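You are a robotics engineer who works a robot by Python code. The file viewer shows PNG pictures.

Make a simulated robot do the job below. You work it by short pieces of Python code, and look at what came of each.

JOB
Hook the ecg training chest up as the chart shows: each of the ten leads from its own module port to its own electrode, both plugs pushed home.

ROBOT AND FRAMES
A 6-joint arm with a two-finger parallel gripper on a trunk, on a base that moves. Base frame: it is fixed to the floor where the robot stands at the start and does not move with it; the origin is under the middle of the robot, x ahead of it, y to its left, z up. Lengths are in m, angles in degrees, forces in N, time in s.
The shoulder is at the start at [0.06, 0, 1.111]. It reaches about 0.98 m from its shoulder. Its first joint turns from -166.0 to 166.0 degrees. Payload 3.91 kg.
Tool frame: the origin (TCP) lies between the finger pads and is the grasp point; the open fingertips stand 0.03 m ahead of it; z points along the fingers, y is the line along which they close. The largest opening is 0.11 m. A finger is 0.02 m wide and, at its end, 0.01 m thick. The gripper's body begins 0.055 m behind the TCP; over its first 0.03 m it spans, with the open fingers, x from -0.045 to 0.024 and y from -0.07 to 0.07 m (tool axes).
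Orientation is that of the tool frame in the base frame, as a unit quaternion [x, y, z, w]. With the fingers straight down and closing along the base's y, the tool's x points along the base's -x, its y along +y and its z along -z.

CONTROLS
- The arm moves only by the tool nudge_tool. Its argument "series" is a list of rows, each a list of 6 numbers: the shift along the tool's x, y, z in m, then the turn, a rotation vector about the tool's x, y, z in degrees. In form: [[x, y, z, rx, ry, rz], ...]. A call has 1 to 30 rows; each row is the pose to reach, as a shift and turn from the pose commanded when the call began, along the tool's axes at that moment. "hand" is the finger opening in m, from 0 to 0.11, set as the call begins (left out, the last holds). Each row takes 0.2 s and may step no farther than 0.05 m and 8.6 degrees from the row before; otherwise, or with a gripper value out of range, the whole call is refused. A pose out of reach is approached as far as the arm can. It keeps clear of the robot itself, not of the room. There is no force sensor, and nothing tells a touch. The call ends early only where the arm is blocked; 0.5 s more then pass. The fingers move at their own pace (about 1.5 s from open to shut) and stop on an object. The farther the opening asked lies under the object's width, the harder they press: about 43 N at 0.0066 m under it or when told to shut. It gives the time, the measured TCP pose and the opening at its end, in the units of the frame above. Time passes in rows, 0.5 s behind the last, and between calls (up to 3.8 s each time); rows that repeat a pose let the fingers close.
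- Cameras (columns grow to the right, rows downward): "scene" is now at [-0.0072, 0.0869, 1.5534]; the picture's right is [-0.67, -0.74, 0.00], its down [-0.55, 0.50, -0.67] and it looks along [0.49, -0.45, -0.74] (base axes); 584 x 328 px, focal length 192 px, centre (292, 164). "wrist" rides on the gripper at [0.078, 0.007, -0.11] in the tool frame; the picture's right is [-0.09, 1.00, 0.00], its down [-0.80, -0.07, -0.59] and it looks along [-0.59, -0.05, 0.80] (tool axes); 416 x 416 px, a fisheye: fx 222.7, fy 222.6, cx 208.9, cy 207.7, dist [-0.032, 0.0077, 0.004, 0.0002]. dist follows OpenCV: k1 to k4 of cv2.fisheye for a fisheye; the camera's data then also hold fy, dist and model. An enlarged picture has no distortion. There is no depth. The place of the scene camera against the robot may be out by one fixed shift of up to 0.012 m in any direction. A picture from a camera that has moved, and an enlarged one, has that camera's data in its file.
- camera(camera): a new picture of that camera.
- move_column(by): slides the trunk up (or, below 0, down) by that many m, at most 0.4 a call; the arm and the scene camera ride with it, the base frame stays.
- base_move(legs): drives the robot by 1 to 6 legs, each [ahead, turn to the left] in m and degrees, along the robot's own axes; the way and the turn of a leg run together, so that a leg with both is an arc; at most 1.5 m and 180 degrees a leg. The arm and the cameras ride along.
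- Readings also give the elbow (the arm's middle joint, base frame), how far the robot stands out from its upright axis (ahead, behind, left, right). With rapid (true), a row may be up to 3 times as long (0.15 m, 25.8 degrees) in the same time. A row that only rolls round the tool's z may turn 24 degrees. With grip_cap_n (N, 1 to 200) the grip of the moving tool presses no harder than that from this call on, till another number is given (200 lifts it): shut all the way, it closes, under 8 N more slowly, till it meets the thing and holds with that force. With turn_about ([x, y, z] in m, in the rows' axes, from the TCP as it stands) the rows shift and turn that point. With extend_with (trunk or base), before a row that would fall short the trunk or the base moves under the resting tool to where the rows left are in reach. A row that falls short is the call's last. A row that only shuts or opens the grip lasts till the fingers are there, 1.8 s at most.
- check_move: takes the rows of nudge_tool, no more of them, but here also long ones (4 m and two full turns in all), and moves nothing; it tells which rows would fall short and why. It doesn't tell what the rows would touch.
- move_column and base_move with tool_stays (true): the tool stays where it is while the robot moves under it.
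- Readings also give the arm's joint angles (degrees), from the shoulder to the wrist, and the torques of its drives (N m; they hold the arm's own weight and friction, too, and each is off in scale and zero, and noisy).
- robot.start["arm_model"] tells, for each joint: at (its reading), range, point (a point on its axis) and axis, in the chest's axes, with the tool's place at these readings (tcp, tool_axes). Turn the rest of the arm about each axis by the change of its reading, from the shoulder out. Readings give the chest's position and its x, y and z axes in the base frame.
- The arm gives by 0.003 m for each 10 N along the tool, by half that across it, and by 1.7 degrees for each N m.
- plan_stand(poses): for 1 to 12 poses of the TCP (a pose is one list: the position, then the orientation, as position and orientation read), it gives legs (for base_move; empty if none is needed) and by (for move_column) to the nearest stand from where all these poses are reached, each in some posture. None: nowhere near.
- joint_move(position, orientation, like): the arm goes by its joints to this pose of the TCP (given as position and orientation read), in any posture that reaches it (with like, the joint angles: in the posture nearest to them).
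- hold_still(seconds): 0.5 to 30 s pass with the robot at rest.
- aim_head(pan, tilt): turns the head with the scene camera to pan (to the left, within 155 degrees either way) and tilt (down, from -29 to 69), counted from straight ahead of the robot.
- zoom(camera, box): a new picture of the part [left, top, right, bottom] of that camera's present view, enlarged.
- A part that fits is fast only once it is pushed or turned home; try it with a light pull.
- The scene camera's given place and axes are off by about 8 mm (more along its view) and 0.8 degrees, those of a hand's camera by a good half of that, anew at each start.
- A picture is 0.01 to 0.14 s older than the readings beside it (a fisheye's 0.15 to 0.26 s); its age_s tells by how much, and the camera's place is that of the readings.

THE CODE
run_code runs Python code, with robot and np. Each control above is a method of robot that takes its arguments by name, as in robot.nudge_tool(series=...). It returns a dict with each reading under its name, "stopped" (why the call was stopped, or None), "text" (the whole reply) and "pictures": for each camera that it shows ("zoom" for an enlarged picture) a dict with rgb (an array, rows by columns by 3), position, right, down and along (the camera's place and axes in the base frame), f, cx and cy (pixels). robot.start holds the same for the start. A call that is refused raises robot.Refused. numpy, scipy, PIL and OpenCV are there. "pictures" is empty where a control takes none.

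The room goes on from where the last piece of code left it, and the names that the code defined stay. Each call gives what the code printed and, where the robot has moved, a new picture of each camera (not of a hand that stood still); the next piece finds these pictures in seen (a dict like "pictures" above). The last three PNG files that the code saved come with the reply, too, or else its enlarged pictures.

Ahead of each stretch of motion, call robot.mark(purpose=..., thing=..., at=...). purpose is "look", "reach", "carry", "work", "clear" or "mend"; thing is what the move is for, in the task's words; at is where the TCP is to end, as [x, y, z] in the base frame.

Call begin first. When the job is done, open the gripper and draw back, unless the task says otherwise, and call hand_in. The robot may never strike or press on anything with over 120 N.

Request:
begin()

```text
The code runs in /workdir/runs/start0.
time: 0.0
position: [0.4266, 0.2424, 1.1338]
orientation: [0.0, 1.0, 0.0, -0.001]
opening: 0.11
joint angles: [-33.4, 9.5, 0.0, 111.7, 0.0, 58.8, 33.4]
joint torques: [1.25, -12.35, 0.17, -7.32, -0.08, 0.13, -0.08]
elbow: [0.1476, 0.0551, 1.4976]
trunk travel left (down, up): [-0.536, 0.074]
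robot x, y, heading: [0.0023, -0.0015, -0.3]
stands out: [0.484, 0.26, 0.312, 0.263]
chest position: [0.0003, 0.0008, 1.1101]
chest axes: [[1.0, 0.0, -0.0001], [0.0, 1.0, 0.0], [0.0001, 0.0, 1.0]]
head pan, tilt: [-42.4, 48.1]
at 0 s; pictures: scene, wrist
```

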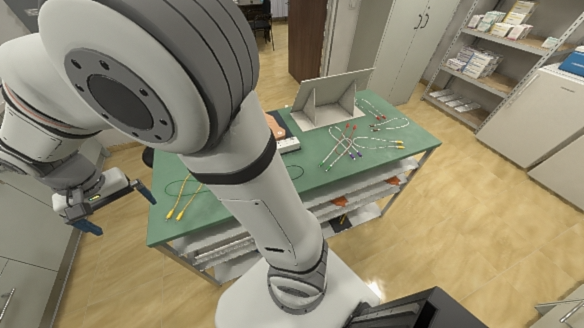

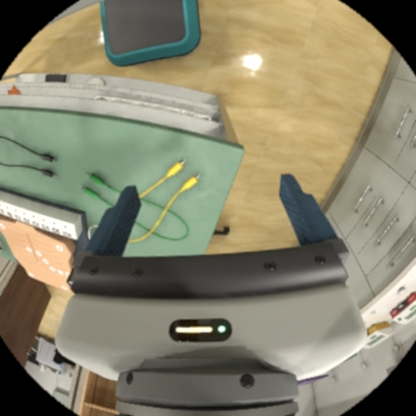

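```python
import json
print({k:v for k,v in robot.start.items() if k not in('pictures',)})
for k,p in robot.start['pictures'].items():
    print(k,{a:b for a,b in p.items() if a!='rgb'})
r=robot.zoom(camera='scene',box=[250,50,450,200])
r=robot.zoom(camera='wrist',box=[0,100,250,320])
```

```text
{'stopped': None, 'text': 'time: 0.0\nposition: [0.4266, 0.2424, 1.1338]\norientation: [0.0, 1.0, 0.0, -0.001]\nopening: 0.11\njoint angles: [-33.4, 9.5, 0.0, 111.7, 0.0, 58.8, 33.4]\njoint torques: [1.25, -12.35, 0.17, -7.32, -0.08, 0.13, -0.08]\nelbow: [0.1476, 0.0551, 1.4976]\ntrunk travel left (down, up): [-0.536, 0.074]\nrobot x, y, heading: [0.0023, -0.0015, -0.3]\nstands out: [0.484, 0.26, 0.312, 0.263]\nchest position: [0.0003, 0.0008, 1.1101]\nchest axes: [[1.0, 0.0, -0.0001], [0.0, 1.0, 0.0], [0.0001, 0.0, 1.0]]\nhead pan, tilt: [-42.4, 48.1]', 'time': 0.0, 'position': [0.4266, 0.2424, 1.1338], 'orientation': [0.0, 1.0, 0.0, -0.001], 'opening': 0.11, 'joint angles': [-33.4, 9.5, 0.0, 111.7, 0.0, 58.8, 33.4], 'joint torques': [1.25, -12.35, 0.17, -7.32, -0.08, 0.13, -0.08], 'elbow': [0.1476, 0.0551, 1.4976], 'trunk travel left (down, up)': [-0.536, 0.074], 'robot x, y, heading': [0.0023, -0.0015, -0.3], 'stands out': [0.484, 0.26, 0.312, 0.263], 'chest position': [0.0003, 0.0008, 1.1101], 'chest axes': [[1.0, 0.0, -0.0001], [0.0, 1.0, 0.0], [0.0001, 0.0, 1.0]], 'head pan, tilt': [-42.4, 48.1], 'arm_model': {'at': [-33.44, 9.45, 0.0, 111.71, -0.01, 58.83, 33.44], 'range': [[-164.0, 164.0], [-84.0, 118.0], [0.0, 0.0], [2.0, 147.0], [-164.0, 164.0], [-115.0, 115.0], [-172.0, 172.0]], 'point': [[0.0599, 0.0, -0.1598], [0.0599, -0.0001, 0.0002], [0.0764, 0.0108, 0.1185], [0.1458, 0.0567, 0.3885], [0.2467, 0.1233, 0.3596], [0.4263, 0.2419, 0.2294], [0.4264, 0.2419, 0.1594]],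 'axis': [[0.0001, 0.0, -1.0], [-0.5511, 0.8344, 0.0], [0.0, 0.0, 0.0], [-0.5511, 0.8344, 0.0], [0.714, 0.4716, -0.5174], [-0.5511, 0.8344, -0.0001], [0.0002, 0.0, -1.0]], 'slides': [False, False, False, False, False, False, False], 'tcp': [0.4264, 0.2419, 0.0244], 'tool_axes': [[-1.0, -0.0001, -0.0002], [-0.0001, 1.0, 0.0], [0.0002, 0.0, -1.0]]}}
scene {'position': array([-0.0072,  0.0869,  1.5534]), 'right': array([-6.746e-01, -7.382e-01,  1.000e-04]), 'down': array([-0.5493,  0.5019, -0.6681]), 'along': array([ 0.4931, -0.4508, -0.7441]), 'f': 192.1, 'cx': 292.0, 'cy': 164.0, 'age_s': 0.098}
wrist {'position': array([0.3489, 0.2492, 1.2439]), 'right': array([8.86e-02, 9.96e-01, 6.00e-04]), 'down': array([ 0.8002, -0.0716,  0.5954]), 'along': array([ 0.5931, -0.0522, -0.8034]), 'f': 222.7, 'cx': 208.9, 'cy': 207.7, 'fy': 222.6, 'dist': array([-0.032 ,  0.0077,  0.004 ,  0.0002]), 'model': 'fisheye', 'age_s': 0.165}
at 0 s; pictures: 002_zoom.png, 003_zoom.png
```

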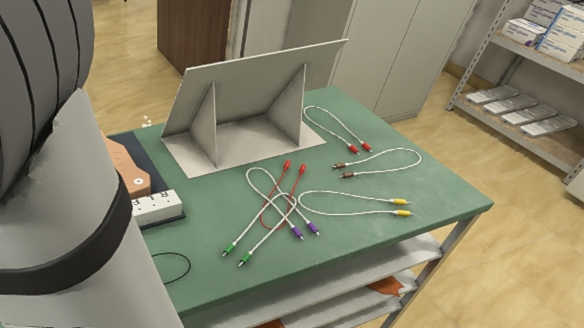

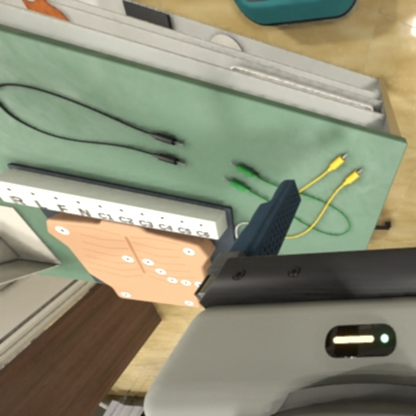

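```python
import cv2, numpy as np
from PIL import Image
from scipy.spatial.transform import Rotation as Rot
def ray(p,u,v):
    if p.get('model')=='fisheye':
        K=np.array([[p['f'],0,p['cx']],[0,p['fy'],p['cy']],[0,0,1.]])
        x=(u-p['cx'])/p['f']; y=(v-p['cy'])/p['fy']
        td=np.hypot(x,y); th=td; k=p['dist']
        for i in range(20):
            f=th*(1+k[0]*th**2+k[1]*th**4+k[2]*th**6+k[3]*th**8)-td
            df=1+3*k[0]*th**2+5*k[1]*th**4+7*k[2]*th**6+9*k[3]*th**8
            th-=f/df
        s=np.sin(th)/max(td,1e-9)
        d=np.array([x*s,y*s,np.cos(th)])
    else:
        d=np.array([(u-p['cx'])/p['f'],(v-p['cy'])/p.get('fy',p['f']),1.])
    d=d[0]*np.array(p['right'])+d[1]*np.array(p['down'])+d[2]*np.array(p['along'])
    return np.array(p['position']),d/np.linalg.norm(d)
def onz(p,u,v,z):
    o,d=ray(p,u,v); return o+d*(z-o[2])/d[2]
def proj(p,X):
    X=np.array(X,float)-p['position']
    x,y,z=X@p['right'],X@p['down'],X@p['along']
    if p.get('model')=='fisheye':
        r=np.hypot(x,y); th=np.arctan2(r,z);k=p['dist']
        td=th*(1+k[0]*th**2+k[1]*th**4+k[2]*th**6+k[3]*th**8)
        return np.array([p['cx']+p['f']*td*x/r,p['cy']+p['fy']*td*y/r])
    return np.array([p['cx']+p['f']*x/z,p['cy']+p.get('fy',p['f'])*y/z])
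def tri(obs):
    A=np.zeros((3,3));b=np.zeros(3);rs=[]
    for p,u,v in obs:
        o,d=ray(p,u,v);M=np.eye(3)-np.outer(d,d);A+=M;b+=M@o;rs.append((o,M))
    X=np.linalg.solve(A,b)
    return X,[round(float(np.linalg.norm(M@(X-o))),4) for o,M in rs]
np.set_printoptions(precision=4,suppress=True,linewidth=150)
S0=robot.start['pictures']['scene'];W0=robot.start['pictures']['wrist']
print(tri([(S0,147,245),(W0,243,147)]))
print(tri([(S0,169,216),(W0,182,163)]))
print(tri([(S0,179,218),(W0,196,177)]))
z1=robot.zoom(camera='scene',box=[120,130,260,270])['pictures']['zoom']
z2=robot.zoom(camera='scene',box=[280,55,400,135])['pictures']['zoom']
z3=robot.zoom(camera='wrist',box=[0,180,110,290])['pictures']['zoom']
print({a:b for a,b in z1.items() if a!='rgb'},z1['rgb'].shape)
```

```text
(array([0.4867, 0.2928, 0.8947]), [0.002, 0.002])
(array([0.4844, 0.1935, 0.9583]), [0.0083, 0.0083])
(array([0.6054, 0.1933, 0.7728]), [0.0036, 0.0036])
{'position': array([-0.0072,  0.0869,  1.5534]), 'right': array([-0.6746, -0.7382,  0.0001]), 'down': array([-0.5493,  0.5019, -0.6681]), 'along': array([ 0.4931, -0.4508, -0.7441]), 'f': 450.1, 'cx': 531.0, 'cy': 79.7, 'age_s': 0.098} (328, 584, 3)
at 0 s; pictures: 004_zoom.png, 005_zoom.png, 006_zoom.png
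```

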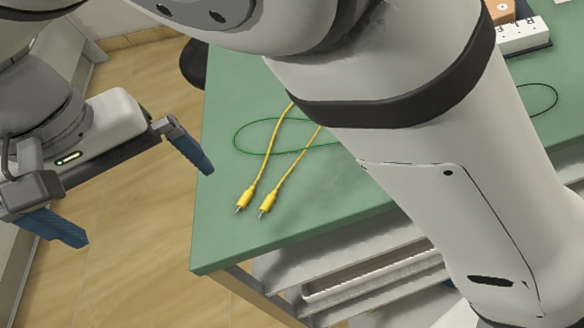

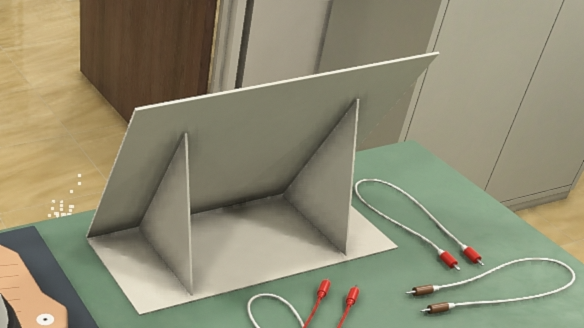

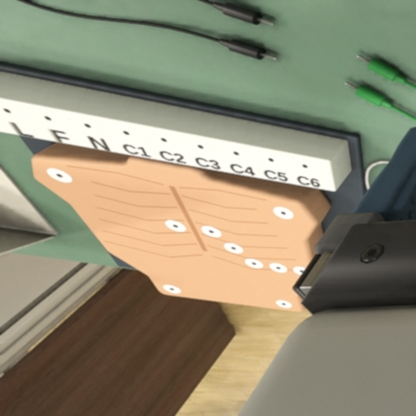

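```python
print(tri([(S0,179,218),(W0,182,163)]))
print(tri([(S0,169,216),(W0,196,177)]))
zt=0.885
for n,(u,v) in dict(cornerNL=(147,245),cornerNR=(441,143),cornerFR=(366,89),standNL=(304,131),standNR=(365,115),standFL=(292,113),modR=(299,143),red=(381,117),brown=(375,128),yel=(400,144),purple=(355,156),green=(325,166),redred=(350,127)).items():
    print(n,onz(S0,u,v,zt))
for n,(u,v) in dict(cornerNL=(243,147),black=(48,158),green=(95,180),modL=(85,212),chestfar=(60,285),farcorner=(200,262)).items():
    print(n,onz(W0,u,v,zt))
```

```text
(array([0.519 , 0.1811, 0.8789]), [0.0065, 0.0065])
(array([0.5463, 0.2043, 0.8867]), [0.0062, 0.0062])
cornerNL [0.4949 0.2941 0.885 ]
cornerNR [ 0.0226 -0.9872  0.885 ]
cornerFR [ 0.6121 -1.201   0.885 ]
standNL [ 0.572  -0.5324  0.885 ]
standNR [ 0.4319 -0.9144  0.885 ]
standFL [ 0.7464 -0.6019  0.885 ]
modR [ 0.5193 -0.4436  0.885 ]
red [ 0.3554 -0.9672  0.885 ]
brown [ 0.3218 -0.8461  0.885 ]
yel [ 0.1623 -0.8229  0.885 ]
purple [ 0.2678 -0.5792  0.885 ]
green [ 0.3234 -0.4225  0.885 ]
redred [ 0.4221 -0.7498  0.885 ]
cornerNL [0.4896 0.2958 0.885 ]
black [ 0.4533 -0.1013  0.885 ]
green [0.5236 0.0021 0.885 ]
modL [ 0.6007 -0.0596  0.885 ]
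chestfar [ 0.9279 -0.3702  0.885 ]
farcorner [0.7814 0.1885 0.885 ]
at 0 s; pictures: none, as the robot has not moved
```

```python
r=robot.aim_head(pan=-68,tilt=45)
print(r['text']); print(r['pictures'].keys())
S1=robot.camera(camera='scene')['pictures']['scene']
print({a:b for a,b in S1.items() if a!='rgb'})
z4=robot.zoom(camera='scene',box=[200,90,380,200])['pictures']['zoom']
z5=robot.zoom(camera='wrist',box=[250,150,370,270])['pictures']['zoom']
```

```text
time: 1.3
position: [0.4266, 0.2424, 1.1338]
orientation: [0.0, 1.0, 0.0, -0.001]
opening: 0.11
joint angles: [-33.4, 9.5, 0.0, 111.7, 0.0, 58.8, 33.4]
joint torques: [1.35, -12.51, 0.11, -7.38, -0.08, 0.14, -0.08]
elbow: [0.1476, 0.0551, 1.4976]
trunk travel left (down, up): [-0.536, 0.074]
robot x, y, heading: [0.0023, -0.0015, -0.3]
stands out: [0.484, 0.26, 0.312, 0.263]
chest position: [0.0003, 0.0008, 1.1101]
chest axes: [[1.0, 0.0, -0.0001], [0.0, 1.0, 0.0], [0.0001, 0.0, 1.0]]
head pan, tilt: [-68.0, 45.0]
dict_keys([])
{'position': array([-0.0399,  0.06  ,  1.5586]), 'right': array([-0.9269, -0.3753,  0.0001]), 'down': array([-0.2653,  0.655 , -0.7075]), 'along': array([ 0.2655, -0.6558, -0.7067]), 'f': 192.1, 'cx': 292.0, 'cy': 164.0, 'age_s': 0.098}
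at 1 s; pictures: scene, wrist, 009_zoom.png, 010_zoom.png
```

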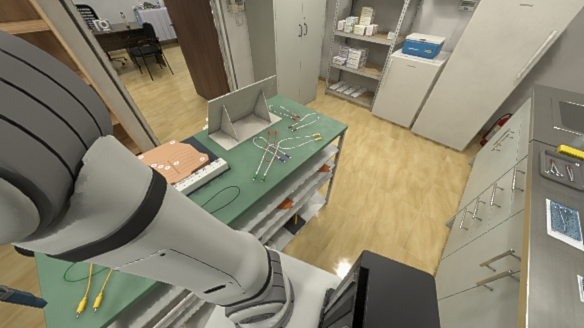

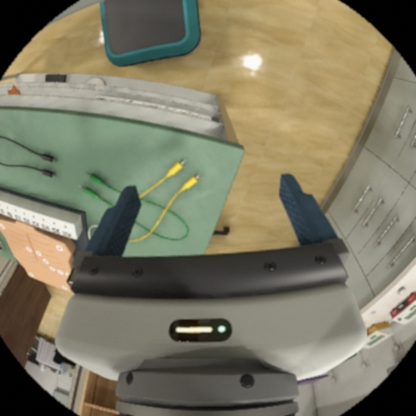

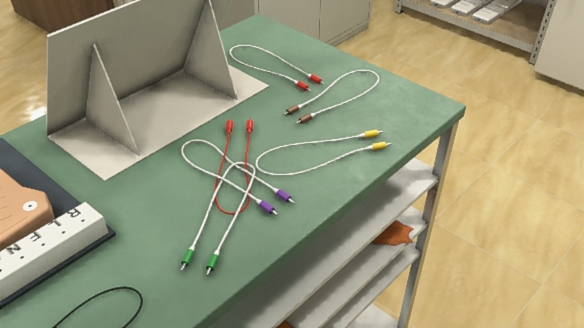

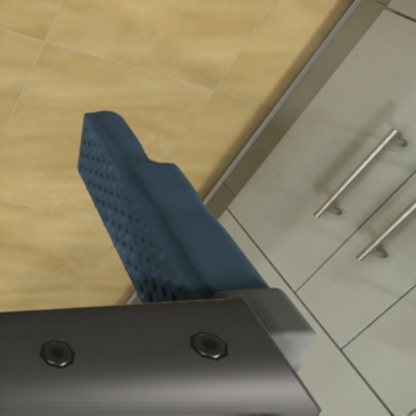

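```python
AM=robot.start['arm_model']
q0=np.array(AM['at']);PTS=np.array(AM['point']);AX=np.array(AM['axis']);RNG=np.array(AM['range'])
T0=np.eye(4);T0[:3,:3]=np.array(AM['tool_axes']).T;T0[:3,3]=AM['tcp']
def fk(q,full=False):
    T=np.eye(4);pts=[];axs=[]
    for i in range(7):
        pts.append(T[:3,:3]@PTS[i]+T[:3,3]); axs.append(T[:3,:3]@AX[i])
        if i==2: continue
        a=AX[i]/np.linalg.norm(AX[i]);R=Rot.from_rotvec(a*np.radians(q[i]-q0[i])).as_matrix()
        M=np.eye(4);M[:3,:3]=R;M[:3,3]=PTS[i]-R@PTS[i];T=T@M
    return (T@T0,np.array(pts),np.array(axs)) if full else T@T0
def ik(Tc,q,n=60):
    q=np.array(q,float);idx=[0,1,3,4,5,6]
    for it in range(n):
        T,p,a=fk(q,True)
        e=np.r_[Tc[:3,3]-T[:3,3],0.3*Rot.from_matrix(Tc[:3,:3]@T[:3,:3].T).as_rotvec()]
        if np.linalg.norm(e)<2e-5:break
        J=np.array([np.r_[np.cross(a[i],T[:3,3]-p[i]),0.3*a[i]] for i in idx]).T
        dq=J.T@np.linalg.solve(J@J.T+1e-5*np.eye(6),e)
        m=np.abs(dq).max()
        if m>0.3:dq*=0.3/m
        q[idx]+=np.degrees(dq)
    return q,np.linalg.norm(e)
def pose(p,R):
    T=np.eye(4);T[:3,:3]=R;T[:3,3]=p;return T
def rpose(r): return pose(r['position'],Rot.from_quat(r['orientation']).as_matrix())
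def chest(r): return pose(r['chest position'],np.array(r['chest axes']).T)
print(chest(r)@fk(r['joint angles']))
for uv in [(105,62),(198,45),(100,5),(195,0),(120,66),(180,55)]: print('base',onz(W0,*uv,0.25),onz(W0,*uv,0.1))
for n,uv in dict(NR=(465,108),FR=(256,15),sNL=(106,178),sNR=(270,87),sFL=(48,137),modNR=(116,234)).items(): print(n,onz(z4,*uv,zt))
for n,uv in dict(sNL=(140,314),sNR=(398,246),sFL=(87,238),FR=(408,141)).items(): print(n,onz(z2,*uv,zt))
for z in (1.0,1.03,1.06,1.09): print(z,onz(z2,135,109,z),onz(z2,438,53,z))
for uv in [(533,85),(528,200),(522,320)]: print('counter',onz(S1,*uv,0.9))
```

```text
[[-1.     -0.     -0.0001  0.427 ]
 [-0.      1.      0.      0.2426]
 [ 0.0001  0.     -1.      1.1341]
 [ 0.      0.      0.      1.    ]]
base [ 0.2311 -0.2072  0.25  ] [ 0.2133 -0.276   0.1   ]
base [0.2411 0.2141 0.25  ] [0.2248 0.2088 0.1   ]
base [-0.0673 -0.1946  0.25  ] [-0.1302 -0.2615  0.1   ]
base [0.0213 0.2218 0.25  ] [-0.0281  0.2177  0.1   ]
base [ 0.2715 -0.1373  0.25  ] [ 0.2599 -0.1957  0.1   ]
base [0.2774 0.1346 0.25  ] [0.2667 0.1173 0.1   ]
NR [ 0.0165 -1.0012  0.885 ]
FR [ 0.598  -1.2249  0.885 ]
sNL [ 0.5739 -0.5362  0.885 ]
sNR [ 0.4237 -0.9229  0.885 ]
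sFL [ 0.7513 -0.5961  0.885 ]
modNR [ 0.4759 -0.4256  0.885 ]
sNL [ 0.5723 -0.5244  0.885 ]
sNR [ 0.4284 -0.9181  0.885 ]
sFL [ 0.7542 -0.5925  0.885 ]
FR [ 0.5976 -1.208   0.885 ]
1.0 [ 0.8331 -0.7639  1.    ] [ 0.6329 -1.2941  1.    ]
1.03 [ 0.7875 -0.7178  1.03  ] [ 0.5982 -1.2192  1.03  ]
1.06 [ 0.742  -0.6717  1.06  ] [ 0.5635 -1.1443  1.06  ]
1.09 [ 0.6964 -0.6256  1.09  ] [ 0.5288 -1.0695  1.09  ]
counter [-1.289  -2.1521  0.9   ]
counter [-0.7642 -0.7202  0.9   ]
counter [-0.5847 -0.2347  0.9   ]
at 1 s; pictures: none, as the robot has not moved
```

```python
pts=[onz(W0,u,v,zt) for u,v in [(243,147),(160,123),(100,113),(30,109)]]+[onz(S0,u,v,zt) for u,v in [(147,245),(441,143),(340,180)]]+[onz(z4,465,108,zt),onz(z4,190,326,zt)]
P=np.array(pts)[:,:2]; c=P.mean(0); _,_,Vt=np.linalg.svd(P-c); dv=Vt[0]*np.sign(Vt[0][1]); du=np.array([dv[1],-dv[0]])
print(du,dv,np.degrees(np.arctan2(du[1],du[0])),(P-c)@du)
O=c+dv*((P[0]-c)@dv); print(O)
U=np.r_[du,0];V=np.r_[dv,0];Z=np.array([0,0,1.]);O3=np.r_[O,0]
def tb(p): p=np.array(p)-O3; return np.array([p@U,p@V,p[2]])
def bt(u,v,z): return O3+u*U+v*V+z*Z
print('robot',tb([0,0,0]))
zw=robot.zoom(camera='wrist',box=[0,100,250,320])['pictures']['zoom']
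pl={ # pin end, cable end
'yel1':(zw,(343,156),(331,168)),'yel2':(zw,(360,171),(345,183)),'grn1':(zw,(235,164),(255,175)),'grn2':(zw,(228,181),(248,190)),
'blk1':(zw,(180,141),(155,134)),'blk2':(zw,(181,162),(157,157)),
'wg1':(z4,(185,265),(192,249)),'wg2':(z4,(210,269),(216,253)),'wp1':(z4,(274,211),(259,202)),'wp2':(z4,(291,199),(276,191)),
'red1':(z4,(230,120),(229,134)),'red2':(z4,(250,120),(249,134)),'wb1':(z4,(287,112),(299,106)),'wb2':(z4,(301,120),(313,115)),
'wy1':(z4,(379,133),(364,135)),'wy2':(z4,(386,145),(370,148)),'wr1':(z4,(307,88),(296,82)),'wr2':(z4,(321,81),(310,75))}
PL={}
for k,(p,a,b) in pl.items():
    A=tb(onz(p,*a,zt+.006));B=tb(onz(p,*b,zt+.006));d=(A-B)/np.linalg.norm(A-B);PL[k]=((A+B)/2,d)
    print(k,(A+B)/2,d,round(np.degrees(np.arctan2(d[1],d[0]))),round(np.linalg.norm(A-B),3))
for n,uv in dict(C6=(304,166),L=(8,111),eL=(284,212),eR=(59,175),eN=(172,289),eF=(284,304),e1=(175,226),e2=(211,232),e3=(233,248),e4=(254,263),e5=(278,267),e6=(300,270)).items(): print(n,tb(onz(z3,*uv,zt+0.035)))
print(tri([(z3,59,175),(z4,31,206)]),tb(tri([(z3,59,175),(z4,31,206)])[0]))
```

```text
[ 0.9399 -0.3414] [0.3414 0.9399] -19.964628561172 [ 0.002  -0.0054 -0.0064 -0.0028  0.0076  0.0012 -0.0052  0.0002  0.0088]
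[0.4877 0.2965]
robot [-0.3571 -0.4452  0.    ]
yel1 [ 0.0686 -0.1032  0.891 ] [-0.8646  0.5024  0.    ] 150 0.033
yel2 [ 0.0912 -0.0706  0.891 ] [-0.831   0.5562  0.    ] 146 0.038
grn1 [ 0.1253 -0.2595  0.891 ] [-0.3915 -0.9202  0.    ] -113 0.036
grn2 [ 0.1642 -0.2745  0.891 ] [-0.3143 -0.9493  0.    ] -108 0.036
blk1 [ 0.096  -0.3777  0.891 ] [0.0677 0.9977 0.    ] 86 0.036
blk2 [ 0.1385 -0.3858  0.891 ] [-0.0063  1.      0.    ] 90 0.038
wg1 [ 0.1051 -0.7265  0.891 ] [-0.5159  0.8567  0.    ] 121 0.034
wg2 [ 0.0708 -0.7464  0.891 ] [-0.5281  0.8492  0.    ] 122 0.033
wp1 [ 0.0946 -0.8887  0.891 ] [-0.9994 -0.0334  0.    ] -178 0.034
wp2 [ 0.0929 -0.929   0.891 ] [-0.9975 -0.0713  0.    ] -176 0.033
red1 [ 0.3077 -1.0032  0.891 ] [ 0.7001 -0.714   0.    ] -46 0.047
red2 [ 0.2784 -1.0296  0.891 ] [ 0.6823 -0.7311  0.    ] -47 0.047
wb1 [ 0.2565 -1.133   0.891 ] [0.1134 0.9935 0.    ] 83 0.033
wb2 [ 0.2153 -1.1296  0.891 ] [0.216  0.9764 0.    ] 78 0.03
wy1 [ 0.0856 -1.1719  0.891 ] [-0.5834 -0.8122  0.    ] -126 0.03
wy2 [ 0.0526 -1.1484  0.891 ] [-0.5225 -0.8526  0.    ] -122 0.033
wr1 [ 0.3044 -1.2125  0.891 ] [-0.9982  0.0601  0.    ] 177 0.034
wr2 [ 0.3006 -1.2544  0.891 ] [-0.997   0.0772  0.    ] 176 0.034
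C6 [ 0.2573 -0.3393  0.92  ]
L [ 0.2528 -0.6122  0.92  ]
eL [ 0.3464 -0.3773  0.92  ]
eR [ 0.3435 -0.6108  0.92  ]
eN [ 0.5756 -0.5752  0.92  ]
eF [ 0.5788 -0.4229  0.92  ]
e1 [ 0.4107 -0.5169  0.92  ]
e2 [ 0.4123 -0.4765  0.92  ]
e3 [ 0.4422 -0.4587  0.92  ]
e4 [ 0.4724 -0.4403  0.92  ]
e5 [ 0.4742 -0.4101  0.92  ]
e6 [ 0.4741 -0.3816  0.92  ]
(array([ 0.6055, -0.3974,  0.922 ]), [0.004, 0.004]) [ 0.3476 -0.612   0.922 ]
at 1 s; pictures: 012_zoom.png
```

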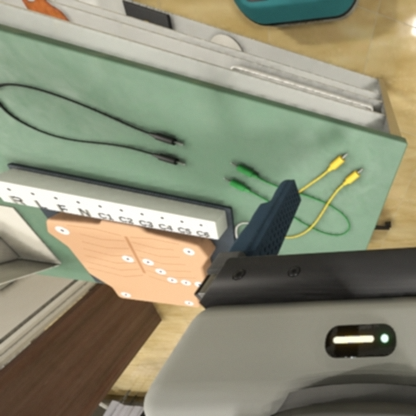

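```python
def unit(a): a=np.array(a,float); return a/np.linalg.norm(a)
def hd(ang): return np.cos(np.radians(ang))*U+np.sin(np.radians(ang))*V   # table-frame heading -> base vector
def Rgrasp(d,phi):
    c,s=np.cos(np.radians(phi)),np.sin(np.radians(phi))
    z=c*d-s*Z;x=s*d+c*Z;return np.array([x,np.cross(z,x),z]).T
def Rins(h,phi):
    c,s=np.cos(np.radians(phi)),np.sin(np.radians(phi))
    z=-c*Z+s*h;x=-s*Z-c*h;return np.array([x,np.cross(z,x),z]).T
SH=np.array([0.06,0,0]);L1=np.linalg.norm(PTS[3]-PTS[1]);L2=np.linalg.norm(PTS[5]-PTS[3])
print(L1,L2)
def inlim(q,m=0): return all(RNG[i,0]+m<=q[i]<=RNG[i,1]-m for i in (0,1,3,4,5,6))
def wrap(q): return (np.array(q)+180)%360-180
def iks(T,C):
    Tc=np.linalg.inv(C)@T; w=Tc[:3,3]-0.205*Tc[:3,2]-SH; az=-np.degrees(np.arctan2(w[1],w[0])); out=[]
    for q5,q6,q7 in [(0,60,0),(90,60,90),(-90,60,-90),(0,-60,0),(90,-60,90),(-90,-60,-90),(90,60,-90),(-90,60,90),(0,60,170)]:
        q,e=ik(Tc,[az,30,0,80,q5,q6,q7]);q=wrap(q)
        if e<1e-3 and q[3]>0 and not any(np.abs(q-o).max()<2 for o in out): out.append(q)
        if len(out)==2:break
    return out,np.linalg.norm(w)
def stand(u,v,z=1.11,head=0): 
    h=hd(head);return pose(bt(u,v,z),np.array([h,np.cross(Z,h),Z]).T)
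C=stand(-0.30,-0.68,1.15)
for k,(p,d) in PL.items():
    R=Rgrasp(d[0]*U+d[1]*V,35);T=pose(bt(*p)-0.025*R[:,2],R)
    o,w=iks(T,C);print(k,round(w,3),[(np.round(q).astype(int).tolist(),inlim(q)) for q in o])
for k,p in dict(R=(.255,-.646),C6=(.255,-.339),eF=(.578,-.423),eN=(.576,-.575),e6=(.474,-.38)).items():
    R=Rins(hd(0),35);T=pose(bt(*p,0.945)-0.025*R[:,2],R)
    o,w=iks(T,C);print(k,round(w,3),[(np.round(q).astype(int).tolist(),inlim(q)) for q in o])
```

```text
0.4017237110253763 0.3718764579803352
yel1 0.686 [([-46, 69, 0, 66, 55, 75, 45], True), ([-46, 69, 0, 66, -125, -75, -135], True)]
yel2 0.713 [([-46, 73, 0, 57, 56, 75, 51], True), ([-46, 73, 0, 57, -124, -75, -129], True)]
grn1 0.749 [([-54, 81, 0, 40, -12, 113, -13], True), ([-54, 81, 0, 40, 168, -113, 167], False)]
grn2 0.757 [([-52, 83, 0, 35, -18, 114, -19], True), ([-52, 83, 0, 35, 162, -114, 161], True)]
blk1 0.366 [([-19, 47, 0, 135, 115, 56, -2], True), ([-19, 47, 0, 135, -65, -56, 178], False)]
blk2 0.414 [([-16, 48, 0, 127, 102, 54, 6], True), ([-16, 48, 0, 127, -78, -54, -174], False)]
wg1 0.505 [([25, 52, 0, 110, 29, 70, 10], True), ([25, 52, 0, 110, -151, -70, -170], True)]
wg2 0.485 [([29, 51, 0, 114, 25, 68, 8], True), ([29, 51, 0, 114, -155, -68, -172], False)]
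wp1 0.575 [([21, 57, 0, 95, -19, 81, -11], True), ([21, 57, 0, 95, 161, -81, 169], True)]
wp2 0.586 [([24, 58, 0, 93, -23, 81, -13], True), ([24, 58, 0, 93, 157, -81, 167], True)]
red1 0.474 [([24, 51, 0, 116, -154, 43, -7], True), ([24, 51, 0, 116, 26, -43, 173], False)]
red2 0.462 [([29, 50, 0, 118, -158, 44, -5], True), ([28, 50, 0, 118, 22, -44, 175], False)]
wb1 0.807 []
wb2 0.768 [([57, 87, 0, 25, 38, 108, 44], True), ([57, 87, 0, 25, -142, -108, -136], True)]
wy1 0.566 [([38, 57, 0, 97, -75, 58, -31], True), ([38, 57, 0, 97, 105, -58, 149], True)]
wy2 0.514 [([38, 53, 0, 108, -83, 55, -23], True), ([38, 53, 0, 108, 97, -55, 157], True)]
wr1 0.921 []
wr2 0.945 []
R 0.365 [([-5, 29, 0, 135, 9, -20, -4], True), ([-5, 29, 0, 135, -171, 20, 176], False)]
C6 0.498 [([-43, 39, 0, 111, -84, 23, 121], True), ([-43, 39, 0, 111, 96, -23, -59], True)]
eF 0.733 [([-21, 68, 0, 49, -22, 32, 36], True), ([-21, 68, 0, 49, 158, -32, -144], True)]
eN 0.692 [([-9, 61, 0, 64, -14, 21, 20], True), ([-9, 61, 0, 64, 166, -21, -160], False)]
e6 0.655 [([-27, 55, 0, 76, -43, 23, 63], True), ([-27, 55, 0, 76, 137, -23, -117], True)]
at 1 s; pictures: none, as the robot has not moved
```

```python
print(tb(onz(S0,215,305,0.9)),tb(onz(S0,215,305,0.8)))
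robot.mark(purpose='look',thing='the chart',at=bt(0.125,-0.21,1.134).tolist())
r=robot.base_move(legs=[[0.055,-20]])
print(r['text'],r['stopped'],r['pictures'].keys())
print(tb(r['position']),tb(r['chest position']))
```

```text
[-0.2529 -0.1947  0.9   ] [-0.2314 -0.1685  0.8   ]
time: 3.4
position: [0.5381, 0.088, 1.1339]
orientation: [0.167, 0.986, 0.0, 0.0]
opening: 0.11
joint angles: [-33.5, 9.5, 0.0, 111.7, 0.0, 58.8, 33.5]
joint torques: [1.21, -12.24, 0.07, -7.38, -0.05, 0.14, -0.1]
elbow: [0.2117, 0.0087, 1.5008]
trunk travel left (down, up): [-0.536, 0.074]
robot x, y, heading: [0.0538, -0.0032, -19.2]
stands out: [0.484, 0.26, 0.313, 0.263]
chest position: [0.0561, -0.0005, 1.11]
chest axes: [[0.9441, -0.3297, -0.0004], [0.3297, 0.9441, -0.0001], [0.0004, 0.0, 1.0]]
head pan, tilt: [-68.0, 45.0] None dict_keys([])
[ 0.1186 -0.1788  1.1339] [-0.3042 -0.4265  1.11  ]
at 3 s; pictures: scene, wrist
```

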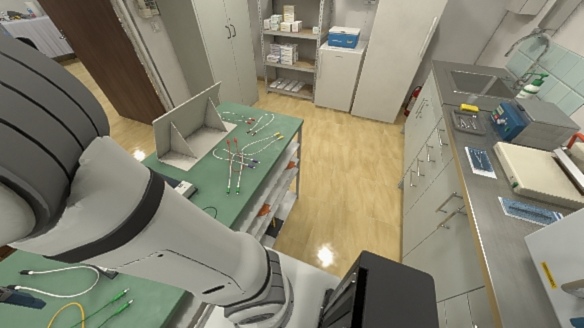

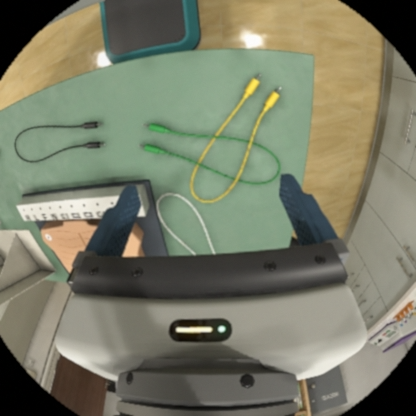

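```python
import os,pickle
LIB={}
CUR={'r':r}
def shot(name,box=None,cam='wrist'):
    rr=robot.camera(camera=cam) if box is None else robot.zoom(camera=cam,box=[int(round(b)) for b in box])
    p=rr['pictures'][cam if box is None else 'zoom']; p=dict(p); p['T']=rpose(CUR['r']); p['cam']=cam; LIB[name]=p
    if 'position' in rr: p['T']=rpose(rr)
    return p
def show(name,imgs,scale=1,cols=None):
    ims=[(i['rgb'] if isinstance(i,dict) else i) for i in imgs]
    ims=[cv2.resize(np.ascontiguousarray(i),None,fx=scale,fy=scale,interpolation=cv2.INTER_CUBIC) for i in ims]
    cols=cols or len(ims);H=max(i.shape[0] for i in ims);W=max(i.shape[1] for i in ims)
    rows=(len(ims)+cols-1)//cols;o=np.zeros((rows*H,cols*W,3),np.uint8)
    for k,i in enumerate(ims):o[k//cols*H:k//cols*H+i.shape[0],k%cols*W:k%cols*W+i.shape[1]]=i
    Image.fromarray(o).save(name+'.png')
rr=robot.camera(camera='wrist');print(rr.keys())
a=shot('A')
a1=shot('A_yel',[230,60,300,130]);a2=shot('A_grn',[125,105,195,175]);a3=shot('A_blk',[55,100,125,170]);a4=shot('A_mod',[10,150,150,290])
for p in (a,a1):print({k:v for k,v in p.items() if k!='rgb'})
show('v',[a1,a2,a3,a4],1,2)
```

```text
dict_keys(['stopped', 'text', 'taken', 'pictures'])
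{'position': array([0.4675, 0.1187, 1.2442]), 'right': array([ 0.4117,  0.9113, -0.001 ]), 'down': array([ 0.7333, -0.3305,  0.5941]), 'along': array([ 0.5411, -0.2453, -0.8043]), 'f': 222.7, 'cx': 208.9, 'cy': 207.7, 'fy': 222.6, 'dist': array([-0.032 ,  0.0077,  0.004 ,  0.0002]), 'model': 'fisheye', 'age_s': 0.168, 'T': array([[-0.9442,  0.3293,  0.    ,  0.5381],
       [ 0.3293,  0.9442,  0.    ,  0.088 ],
       [ 0.    ,  0.    , -1.    ,  1.1339],
       [ 0.    ,  0.    ,  0.    ,  1.    ]]), 'cam': 'wrist'}
{'position': array([0.4675, 0.1187, 1.2442]), 'right': array([ 0.4117,  0.9113, -0.001 ]), 'down': array([ 0.7333, -0.3305,  0.5941]), 'along': array([ 0.5411, -0.2453, -0.8043]), 'f': 838.4, 'cx': -56.9, 'cy': 723.4, 'age_s': 0.168, 'T': array([[-0.9442,  0.3293,  0.    ,  0.5381],
       [ 0.3293,  0.9442,  0.    ,  0.088 ],
       [ 0.    ,  0.    , -1.    ,  1.1339],
       [ 0.    ,  0.    ,  0.    ,  1.    ]]), 'cam': 'wrist'}
at 3 s; pictures: v.png
```

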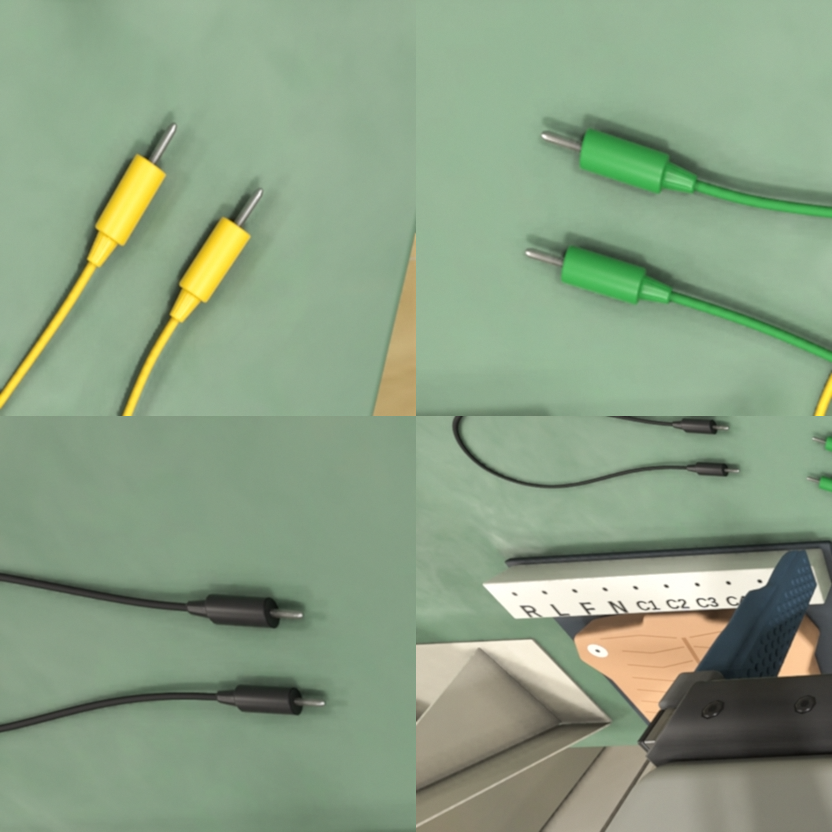

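```python
zc=zt+.0065
def ln(p,pts,z): 
    X=np.array([onz(p,u,v,z) for u,v in pts]);return np.linalg.norm(np.diff(X,axis=0),axis=1)
print('tip,front,back,relief',ln(a1,[(175,123),(150,163),(109,236),(93,264)],zc),'dia',ln(a1,[(117,189),(147,207)],zc))
print('green',ln(a2,[(125,135),(167,144),(249,176),(279,185)],zc))
print('lead len yellow',ln(a,[(246,96),(234,113),(218,135),(203,158),(194,177),(193,192),(200,200),(212,201),(226,193),(238,176),(248,152),(257,128),(267,109)],zt).sum())
print('lead len green',ln(a,[(170,131),(195,134),(222,137),(248,141),(268,150),(279,165),(277,177),(266,182),(246,181),(222,173),(195,162),(167,152)],zt).sum())
print('lead len black',ln(a,[(82,125),(60,126),(38,126),(22,132),(15,144),(19,156),(31,161),(48,156),(66,148),(86,146)],zt).sum())
from scipy.interpolate import CubicSpline,PchipInterpolator
from scipy.spatial.transform import Slerp
def ang(Ra,Rb): return np.degrees(np.linalg.norm(Rot.from_matrix(Ra.T@Rb).as_rotvec()))
def dense(W,blend=0.35,n=40):
    # piecewise straight + slerp, corners rounded by smoothing
    out=[W[0]]
    for A,B in zip(W[:-1],W[1:]):
        m=max(2,int(max(np.linalg.norm(A[:3,3]-B[:3,3])/0.002,ang(A[:3,:3],B[:3,:3])/0.4)))
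        rv=Rot.from_matrix(A[:3,:3].T@B[:3,:3]).as_rotvec()
        for t in np.linspace(0,1,m+1)[1:]: out.append(pose(A[:3,3]*(1-t)+B[:3,3]*t,A[:3,:3]@Rot.from_rotvec(rv*t).as_matrix()))
    return out
def smooth(D,w):
    if w<1: return D
    P=np.array([T[:3,3] for T in D]);Q=Rot.from_matrix(np.array([T[:3,:3] for T in D])).as_quat()
    for i in range(1,len(Q)):
        if Q[i]@Q[i-1]<0:Q[i]*=-1
    out=[];n=len(D)
    for i in range(n):
        k=min(w,i,n-1-i);out.append(pose(P[i-k:i+k+1].mean(0),Rot.from_quat(Q[i-k:i+k+1].mean(0)).as_matrix()))
    return out
def timed(D,vp=0.045,vr=8.0,ease=True):
    ds=[max(np.linalg.norm(A[:3,3]-B[:3,3])/vp,ang(A[:3,:3],B[:3,:3])/vr) for A,B in zip(D[:-1],D[1:])]
    s=np.r_[0,np.cumsum(ds)];S=s[-1]
    n=max(1,int(np.ceil(S)))
    while True:
        w=np.ones(n)
        if ease and n>=4: w[0]=0.5;w[-1]=0.35;w[-2]=0.75
        if S/w.sum()<=1.0:break
        n+=1
    ts=np.cumsum(w)/w.sum()*S;out=[]
    for t in ts:
        i=min(max(np.searchsorted(s,t),1),len(s)-1);f=np.clip((t-s[i-1])/max(s[i]-s[i-1],1e-12),0,1)
        A,B=D[i-1],D[i];rv=Rot.from_matrix(A[:3,:3].T@B[:3,:3]).as_rotvec()
        out.append(pose(A[:3,3]*(1-f)+B[:3,3]*f,A[:3,:3]@Rot.from_rotvec(rv*f).as_matrix()))
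    return out
def rows_of(T0_,Ts):
    Ti=np.linalg.inv(T0_);o=[]
    for T in Ts:
        M=Ti@T;o.append([float(x) for x in np.r_[M[:3,3],np.degrees(Rot.from_matrix(M[:3,:3]).as_rotvec())]])
    return o
def now(): return rpose(CUR['r'])
def jpath(Ts,q=None,C=None):
    C=chest(CUR['r']) if C is None else C;q=np.array(CUR['r']['joint angles']) if q is None else q;Ci=np.linalg.inv(C);Q=[];E=[]
    for T in Ts:
        q,e=ik(Ci@T,q);Q.append(q);E.append(e)
    return np.array(Q),np.array(E)
def report(Ts,q=None,C=None,verbose=False):
    Q,E=jpath(Ts,q,C);q_=np.array(CUR['r']['joint angles']) if q is None else q
    dq=np.abs(np.diff(np.vstack([q_,Q]),axis=0)).max(0)
    print(len(Ts),'rows; lim ok',all(inlim(x,1) for x in Q),'ikerr %.4f'%E.max(),'maxstep',np.round(dq).astype(int),'end',np.round(Q[-1]).astype(int))
    if verbose:
        for T,x in zip(Ts,Q):print(tb(T[:3,3]),np.round(x).astype(int))
    return Q
def plan(W,start=None,w=15,**k):
    return timed(smooth(dense([now() if start is None else start]+list(W)),w),**k)
def send(Ts,ref=None,**k):
    ref=now() if ref is None else ref
    while len(Ts):
        part,Ts=Ts[:30],Ts[30:]
        rr=robot.nudge_tool(series=rows_of(ref,part),**k);k.pop('hand',None)
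        CUR['r']=rr;CUR['cmd']=part[-1];ref=part[-1]
        e=rpose(rr)
        print('t',rr['time'],'tcp',tb(e[:3,3]),'err mm',np.round(1000*(tb(e[:3,3])-tb(ref[:3,3])),1),'deg %.2f'%ang(e[:3,:3],ref[:3,:3]),'open',rr['opening'],'q',rr['joint angles'],'stopped',rr['stopped'])
        if rr['stopped']: print(rr['text']);break
    return rr
def tv(a): return a[0]*U+a[1]*V+a[2]*Z
def Rxz(x,z):
    z=unit(tv(z));x=tv(x);x=unit(x-z*(x@z));return np.array([x,np.cross(z,x),z]).T
TB=pose(bt(0.30,-0.42,1.10),Rxz([-0.8,0.6,0],[0,0,-1]))
TC=pose(bt(0.43,-0.47,1.11),Rxz([0.3,0.95,0],[0,0,-1]))
RD=Rxz([0.97,0.24,0],[0.25,-0.75,-0.6]);TD=pose(bt(0.495,-0.48,1.25)+0.205*RD[:,2],RD)
pB=plan([TB]);Q=report(pB);pC=plan([TC],TB);Q=report(pC,Q[-1]);pD=plan([TD],TC);Q=report(pD,Q[-1],verbose=True)
print(robot.check_move(series=rows_of(now(),[TB,TC,TD]))['text'])
```

```text
tip,front,back,relief [0.0133 0.0251 0.0103] dia [0.0127]
green [0.0129 0.0263 0.0096]
lead len yellow 0.4622238234396068
lead len green 0.4531048175766105
lead len black 0.45582576933794433
9 rows; lim ok True ikerr 0.0000 maxstep [5 3 0 4 0 1 1] end [ 0 25  0 95  0 60 37]
11 rows; lim ok True ikerr 0.0000 maxstep [1 2 0 4 0 2 7] end [  4  45   0  59   0  76 104]
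11 rows; lim ok False ikerr 0.0000 maxstep [0 4 0 6 6 4 9] end [  5  62   0  37 -53  67 176]
[ 0.4361 -0.4786  1.1108] [  5  44   0  60  -2  74 107]
[ 0.4482 -0.4958  1.1125] [  5  44   0  60  -6  69 114]
[ 0.4604 -0.5129  1.1142] [  5  44   0  60 -11  66 121]
[ 0.4725 -0.5301  1.1159] [  5  45   0  60 -17  63 129]
[ 0.4847 -0.5473  1.1175] [  5  46   0  59 -23  61 137]
[ 0.4968 -0.5645  1.1192] [  5  47   0  57 -29  59 146]
[ 0.509  -0.5817  1.1209] [  5  50   0  55 -36  59 155]
[ 0.5211 -0.5988  1.1226] [  5  52   0  51 -42  61 163]
[ 0.5333 -0.616   1.1242] [  5  56   0  46 -48  63 170]
[ 0.5424 -0.6289  1.1255] [  5  60   0  40 -51  65 174]
[ 0.5466 -0.6349  1.1261] [  5  62   0  37 -53  67 176]
would fall short: row 3 (row 3: joint 6 at its end (1 is at the shoulder); short by 0.008 m and 4.0 degrees; another posture of the arm reaches the last pose; with extend_with the robot looks for a place from which the rows are in reach)
at 3 s; pictures: scene, wrist
```

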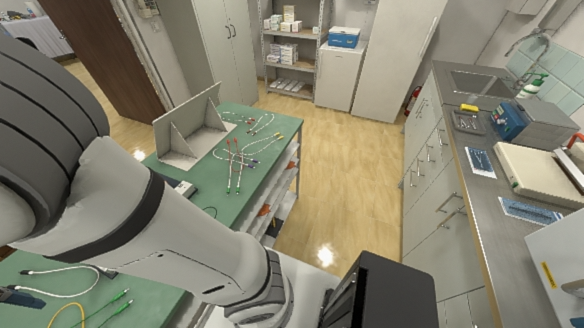

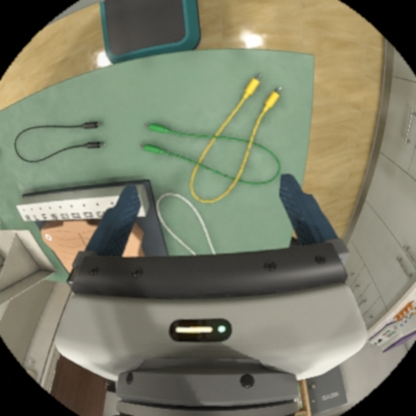

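```python
def camT(p): return pose(p['position'],np.array([p['right'],p['down'],p['along']]).T)
HE=np.linalg.inv(a['T'])@camT(a); print(HE)
def vcam(T):
    M=T@HE;p={k:a[k] for k in('f','fy','cx','cy','dist','model')};p.update(position=M[:3,3],right=M[:3,0],down=M[:3,1],along=M[:3,2]);return p
RD=Rxz([0.9,0.42,0],[0.25,-0.68,-0.69]);TD=pose(bt(0.495,-0.48,1.25)+0.205*RD[:,2],RD)
print([np.round(proj(vcam(TD),bt(*x))) for x in [(.553,-.745,.885),(.42,-.745,1.135),(.553,-1.17,.885),(.42,-1.17,1.135)]],tb(vcam(TD)['position']))
for T in (TB,TC):print([np.round(proj(vcam(T),bt(*x,0.92))) for x in [(.255,-.646),(.255,-.339),(.578,-.423),(.576,-.575),(.346,-.377),(.345,-.61)]])
pD=plan([TD],TC);Q=report(pD,jpath(pB+pC)[0][-1])
```

```text
[[-0.0887 -0.8012 -0.5917  0.0768]
 [ 0.996  -0.0706 -0.0534  0.0057]
 [ 0.001  -0.5941  0.8043 -0.1103]
 [ 0.      0.      0.      1.    ]]
[array([163., 138.]), array([270., 290.]), array([273., 152.]), array([332., 223.])] [ 0.5912 -0.5186  1.1856]
[array([ 96., 198.]), array([235.,  60.]), array([304., 237.]), array([242., 272.]), array([256., 129.]), array([146., 218.])]
[array([162., 243.]), array([ 69., 101.]), array([299.,  59.]), array([321., 155.]), array([127.,  90.]), array([195., 216.])]
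10 rows; lim ok True ikerr 0.0000 maxstep [0 4 0 5 6 4 8] end [  5  62   0  37 -46  67 166]
at 3 s; pictures: none, as the robot has not moved
```

```python
C=chest(CUR['r'])
cpts=[bt(.553+(.42-.553)*t,v,.885+.25*t) for t in (0,.5,1) for v in (-.745,-.9,-1.17)]
cc=bt(.485,-.93,1.01);cn=tv([.88,0,.47])
mask=np.zeros((416,416),np.uint8)
cv2.fillPoly(mask,[np.array([(66,280),(82,252),(108,210),(126,183),(140,183),(143,205),(124,254),(300,243),(278,195),(279,172),(295,172),(335,235),(350,250),(372,350),(330,416),(90,416),(52,340)],np.int32)],1)
dist=cv2.distanceTransform(1-mask,cv2.DIST_L2,3)
rng=np.random.default_rng(0);best=[]
for i in range(15000):
    q=np.array([rng.uniform(-3,20),rng.uniform(40,70),0,rng.uniform(28,50),rng.uniform(-80,-20),rng.uniform(30,100),rng.uniform(110,163)])
    T=C@fk(q);p=vcam(T);w=tb(T[:3,3])
    if w[1]<-0.64 and w[2]<1.22: continue
    if w[2]<1.08: continue
    uv=np.array([proj(p,x) for x in cpts])
    if uv.min()<15 or uv.max()>400 or np.hypot(*(uv-208).T).max()>215:continue
    if min(dist[int(y),int(x)] for x,y in uv)<6:continue
    d=p['position']-cc;best.append((unit(d)@cn/np.linalg.norm(d)**0.5,unit(d)@cn,q))
best.sort(key=lambda b:-b[0])
for b in best[:6]:
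    T=C@fk(b[2]);print(np.round(b[:2],2),np.round(b[2]),tb(T[:3,3]),tb(vcam(T)['position']),[np.round(proj(vcam(T),cpts[i])) for i in (0,2,6,8)])
```

```text
[0.77 0.48] [ 17.  56.   0.  32. -48.  58. 141.] [ 0.52   -0.7824  1.2305] [ 0.5493 -0.6624  1.2837] [array([27., 97.]), array([176., 136.]), array([ 65., 263.]), array([236., 217.])]
[0.75 0.47] [ 17.  53.   0.  38. -52.  55. 152.] [ 0.5119 -0.7866  1.2456] [ 0.5425 -0.6681  1.3013] [array([ 15., 118.]), array([167., 137.]), array([ 65., 266.]), array([236., 207.])]
[0.72 0.45] [ 19.  51.   0.  35. -42.  68. 154.] [ 0.4625 -0.799   1.2543] [ 0.5155 -0.7037  1.3331] [array([ 40., 100.]), array([202.,  99.]), array([ 77., 218.]), array([278., 162.])]
[0.7  0.43] [ 18.  55.   0.  30. -40.  85. 158.] [ 0.4284 -0.7711  1.2298] [ 0.5102 -0.6993  1.3089] [array([61., 57.]), array([236.,  44.]), array([117., 173.]), array([319., 111.])]
[0.69 0.43] [ 16.  51.   0.  39. -46.  71. 153.] [ 0.462  -0.7693  1.2291] [ 0.5225 -0.669   1.2951] [array([54., 68.]), array([214.,  86.]), array([104., 204.]), array([283., 160.])]
[0.68 0.44] [ 19.  49.   0.  37. -41.  71. 161.] [ 0.4521 -0.7821  1.2626] [ 0.5088 -0.697   1.3499] [array([ 53., 107.]), array([211.,  91.]), array([ 99., 208.]), array([291., 145.])]
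at 3 s; pictures: none, as the robot has not moved
```

```python
TD=C@fk([15,55,0,34,-48,60,145]);print(tb(TD[:3,3]),[np.round(proj(vcam(TD),cpts[i])) for i in (0,2,6,8)])
TC=pose(bt(0.44,-0.49,1.13),Rxz([0.3,0.95,0],[0,0,-1]))
def box_at(p,X,half):
    c=proj(p,X);c=np.clip(c,half,416-half);return [c[0]-half,c[1]-half,c[0]+half,c[1]+half]
PORTS={n:bt(.255,-.646+.0341*i,.92) for i,n in enumerate('R L F N C1 C2 C3 C4 C5 C6'.split())}
ELEC={n:bt(*x,.92) for n,x in dict(eL=(.346,-.377),eR=(.345,-.611),eN=(.576,-.575),eF=(.579,-.423),e1=(.411,-.517),e2=(.412,-.4765),e3=(.442,-.459),e4=(.472,-.44),e5=(.474,-.41),e6=(.474,-.382)).items()}
def survey(tag):
    p=shot(tag);o=[]
    for nm,X in dict(pR=PORTS['L'],pM=(PORTS['C1']+PORTS['C2'])/2,pL=PORTS['C5'],eR=ELEC['eR'],eL=ELEC['eL'],e2=ELEC['e2'],e5=ELEC['e5'],eN=ELEC['eN'],eF=ELEC['eF']).items():
        o.append(shot(tag+'_'+nm,box_at(p,X,40)))
    return p,o
robot.mark(purpose='look',thing='the chart, module ports and electrodes',at=TD[:3,3].tolist())
send(plan([TB]))
pB_,oB=survey('B')
send(plan([TC]))
pC_,oC=survey('C')
show('v',[pB_,pC_],1.5);show('v2',oB,0.8,3);show('v3',oC,0.8,3)
```

```text
[ 0.5208 -0.7568  1.2356] [array([ 41., 106.]), array([184., 138.]), array([ 90., 258.]), array([244., 213.])]
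t 5.7 tcp [ 0.2994 -0.4198  1.101 ] err mm [-0.6  0.2  1. ] deg 0.16 open 0.11 q [0.1, 25.2, 0.0, 94.6, 0.0, 60.1, 37.5] stopped None
t 8.4 tcp [ 0.4418 -0.4915  1.1292] err mm [ 1.8 -1.5 -0.8] deg 0.34 open 0.11 q [6.2, 46.7, 0.0, 52.6, 0.2, 80.7, 102.2] stopped None
at 8 s; pictures: scene, wrist, v.png, v2.png, v3.png
```

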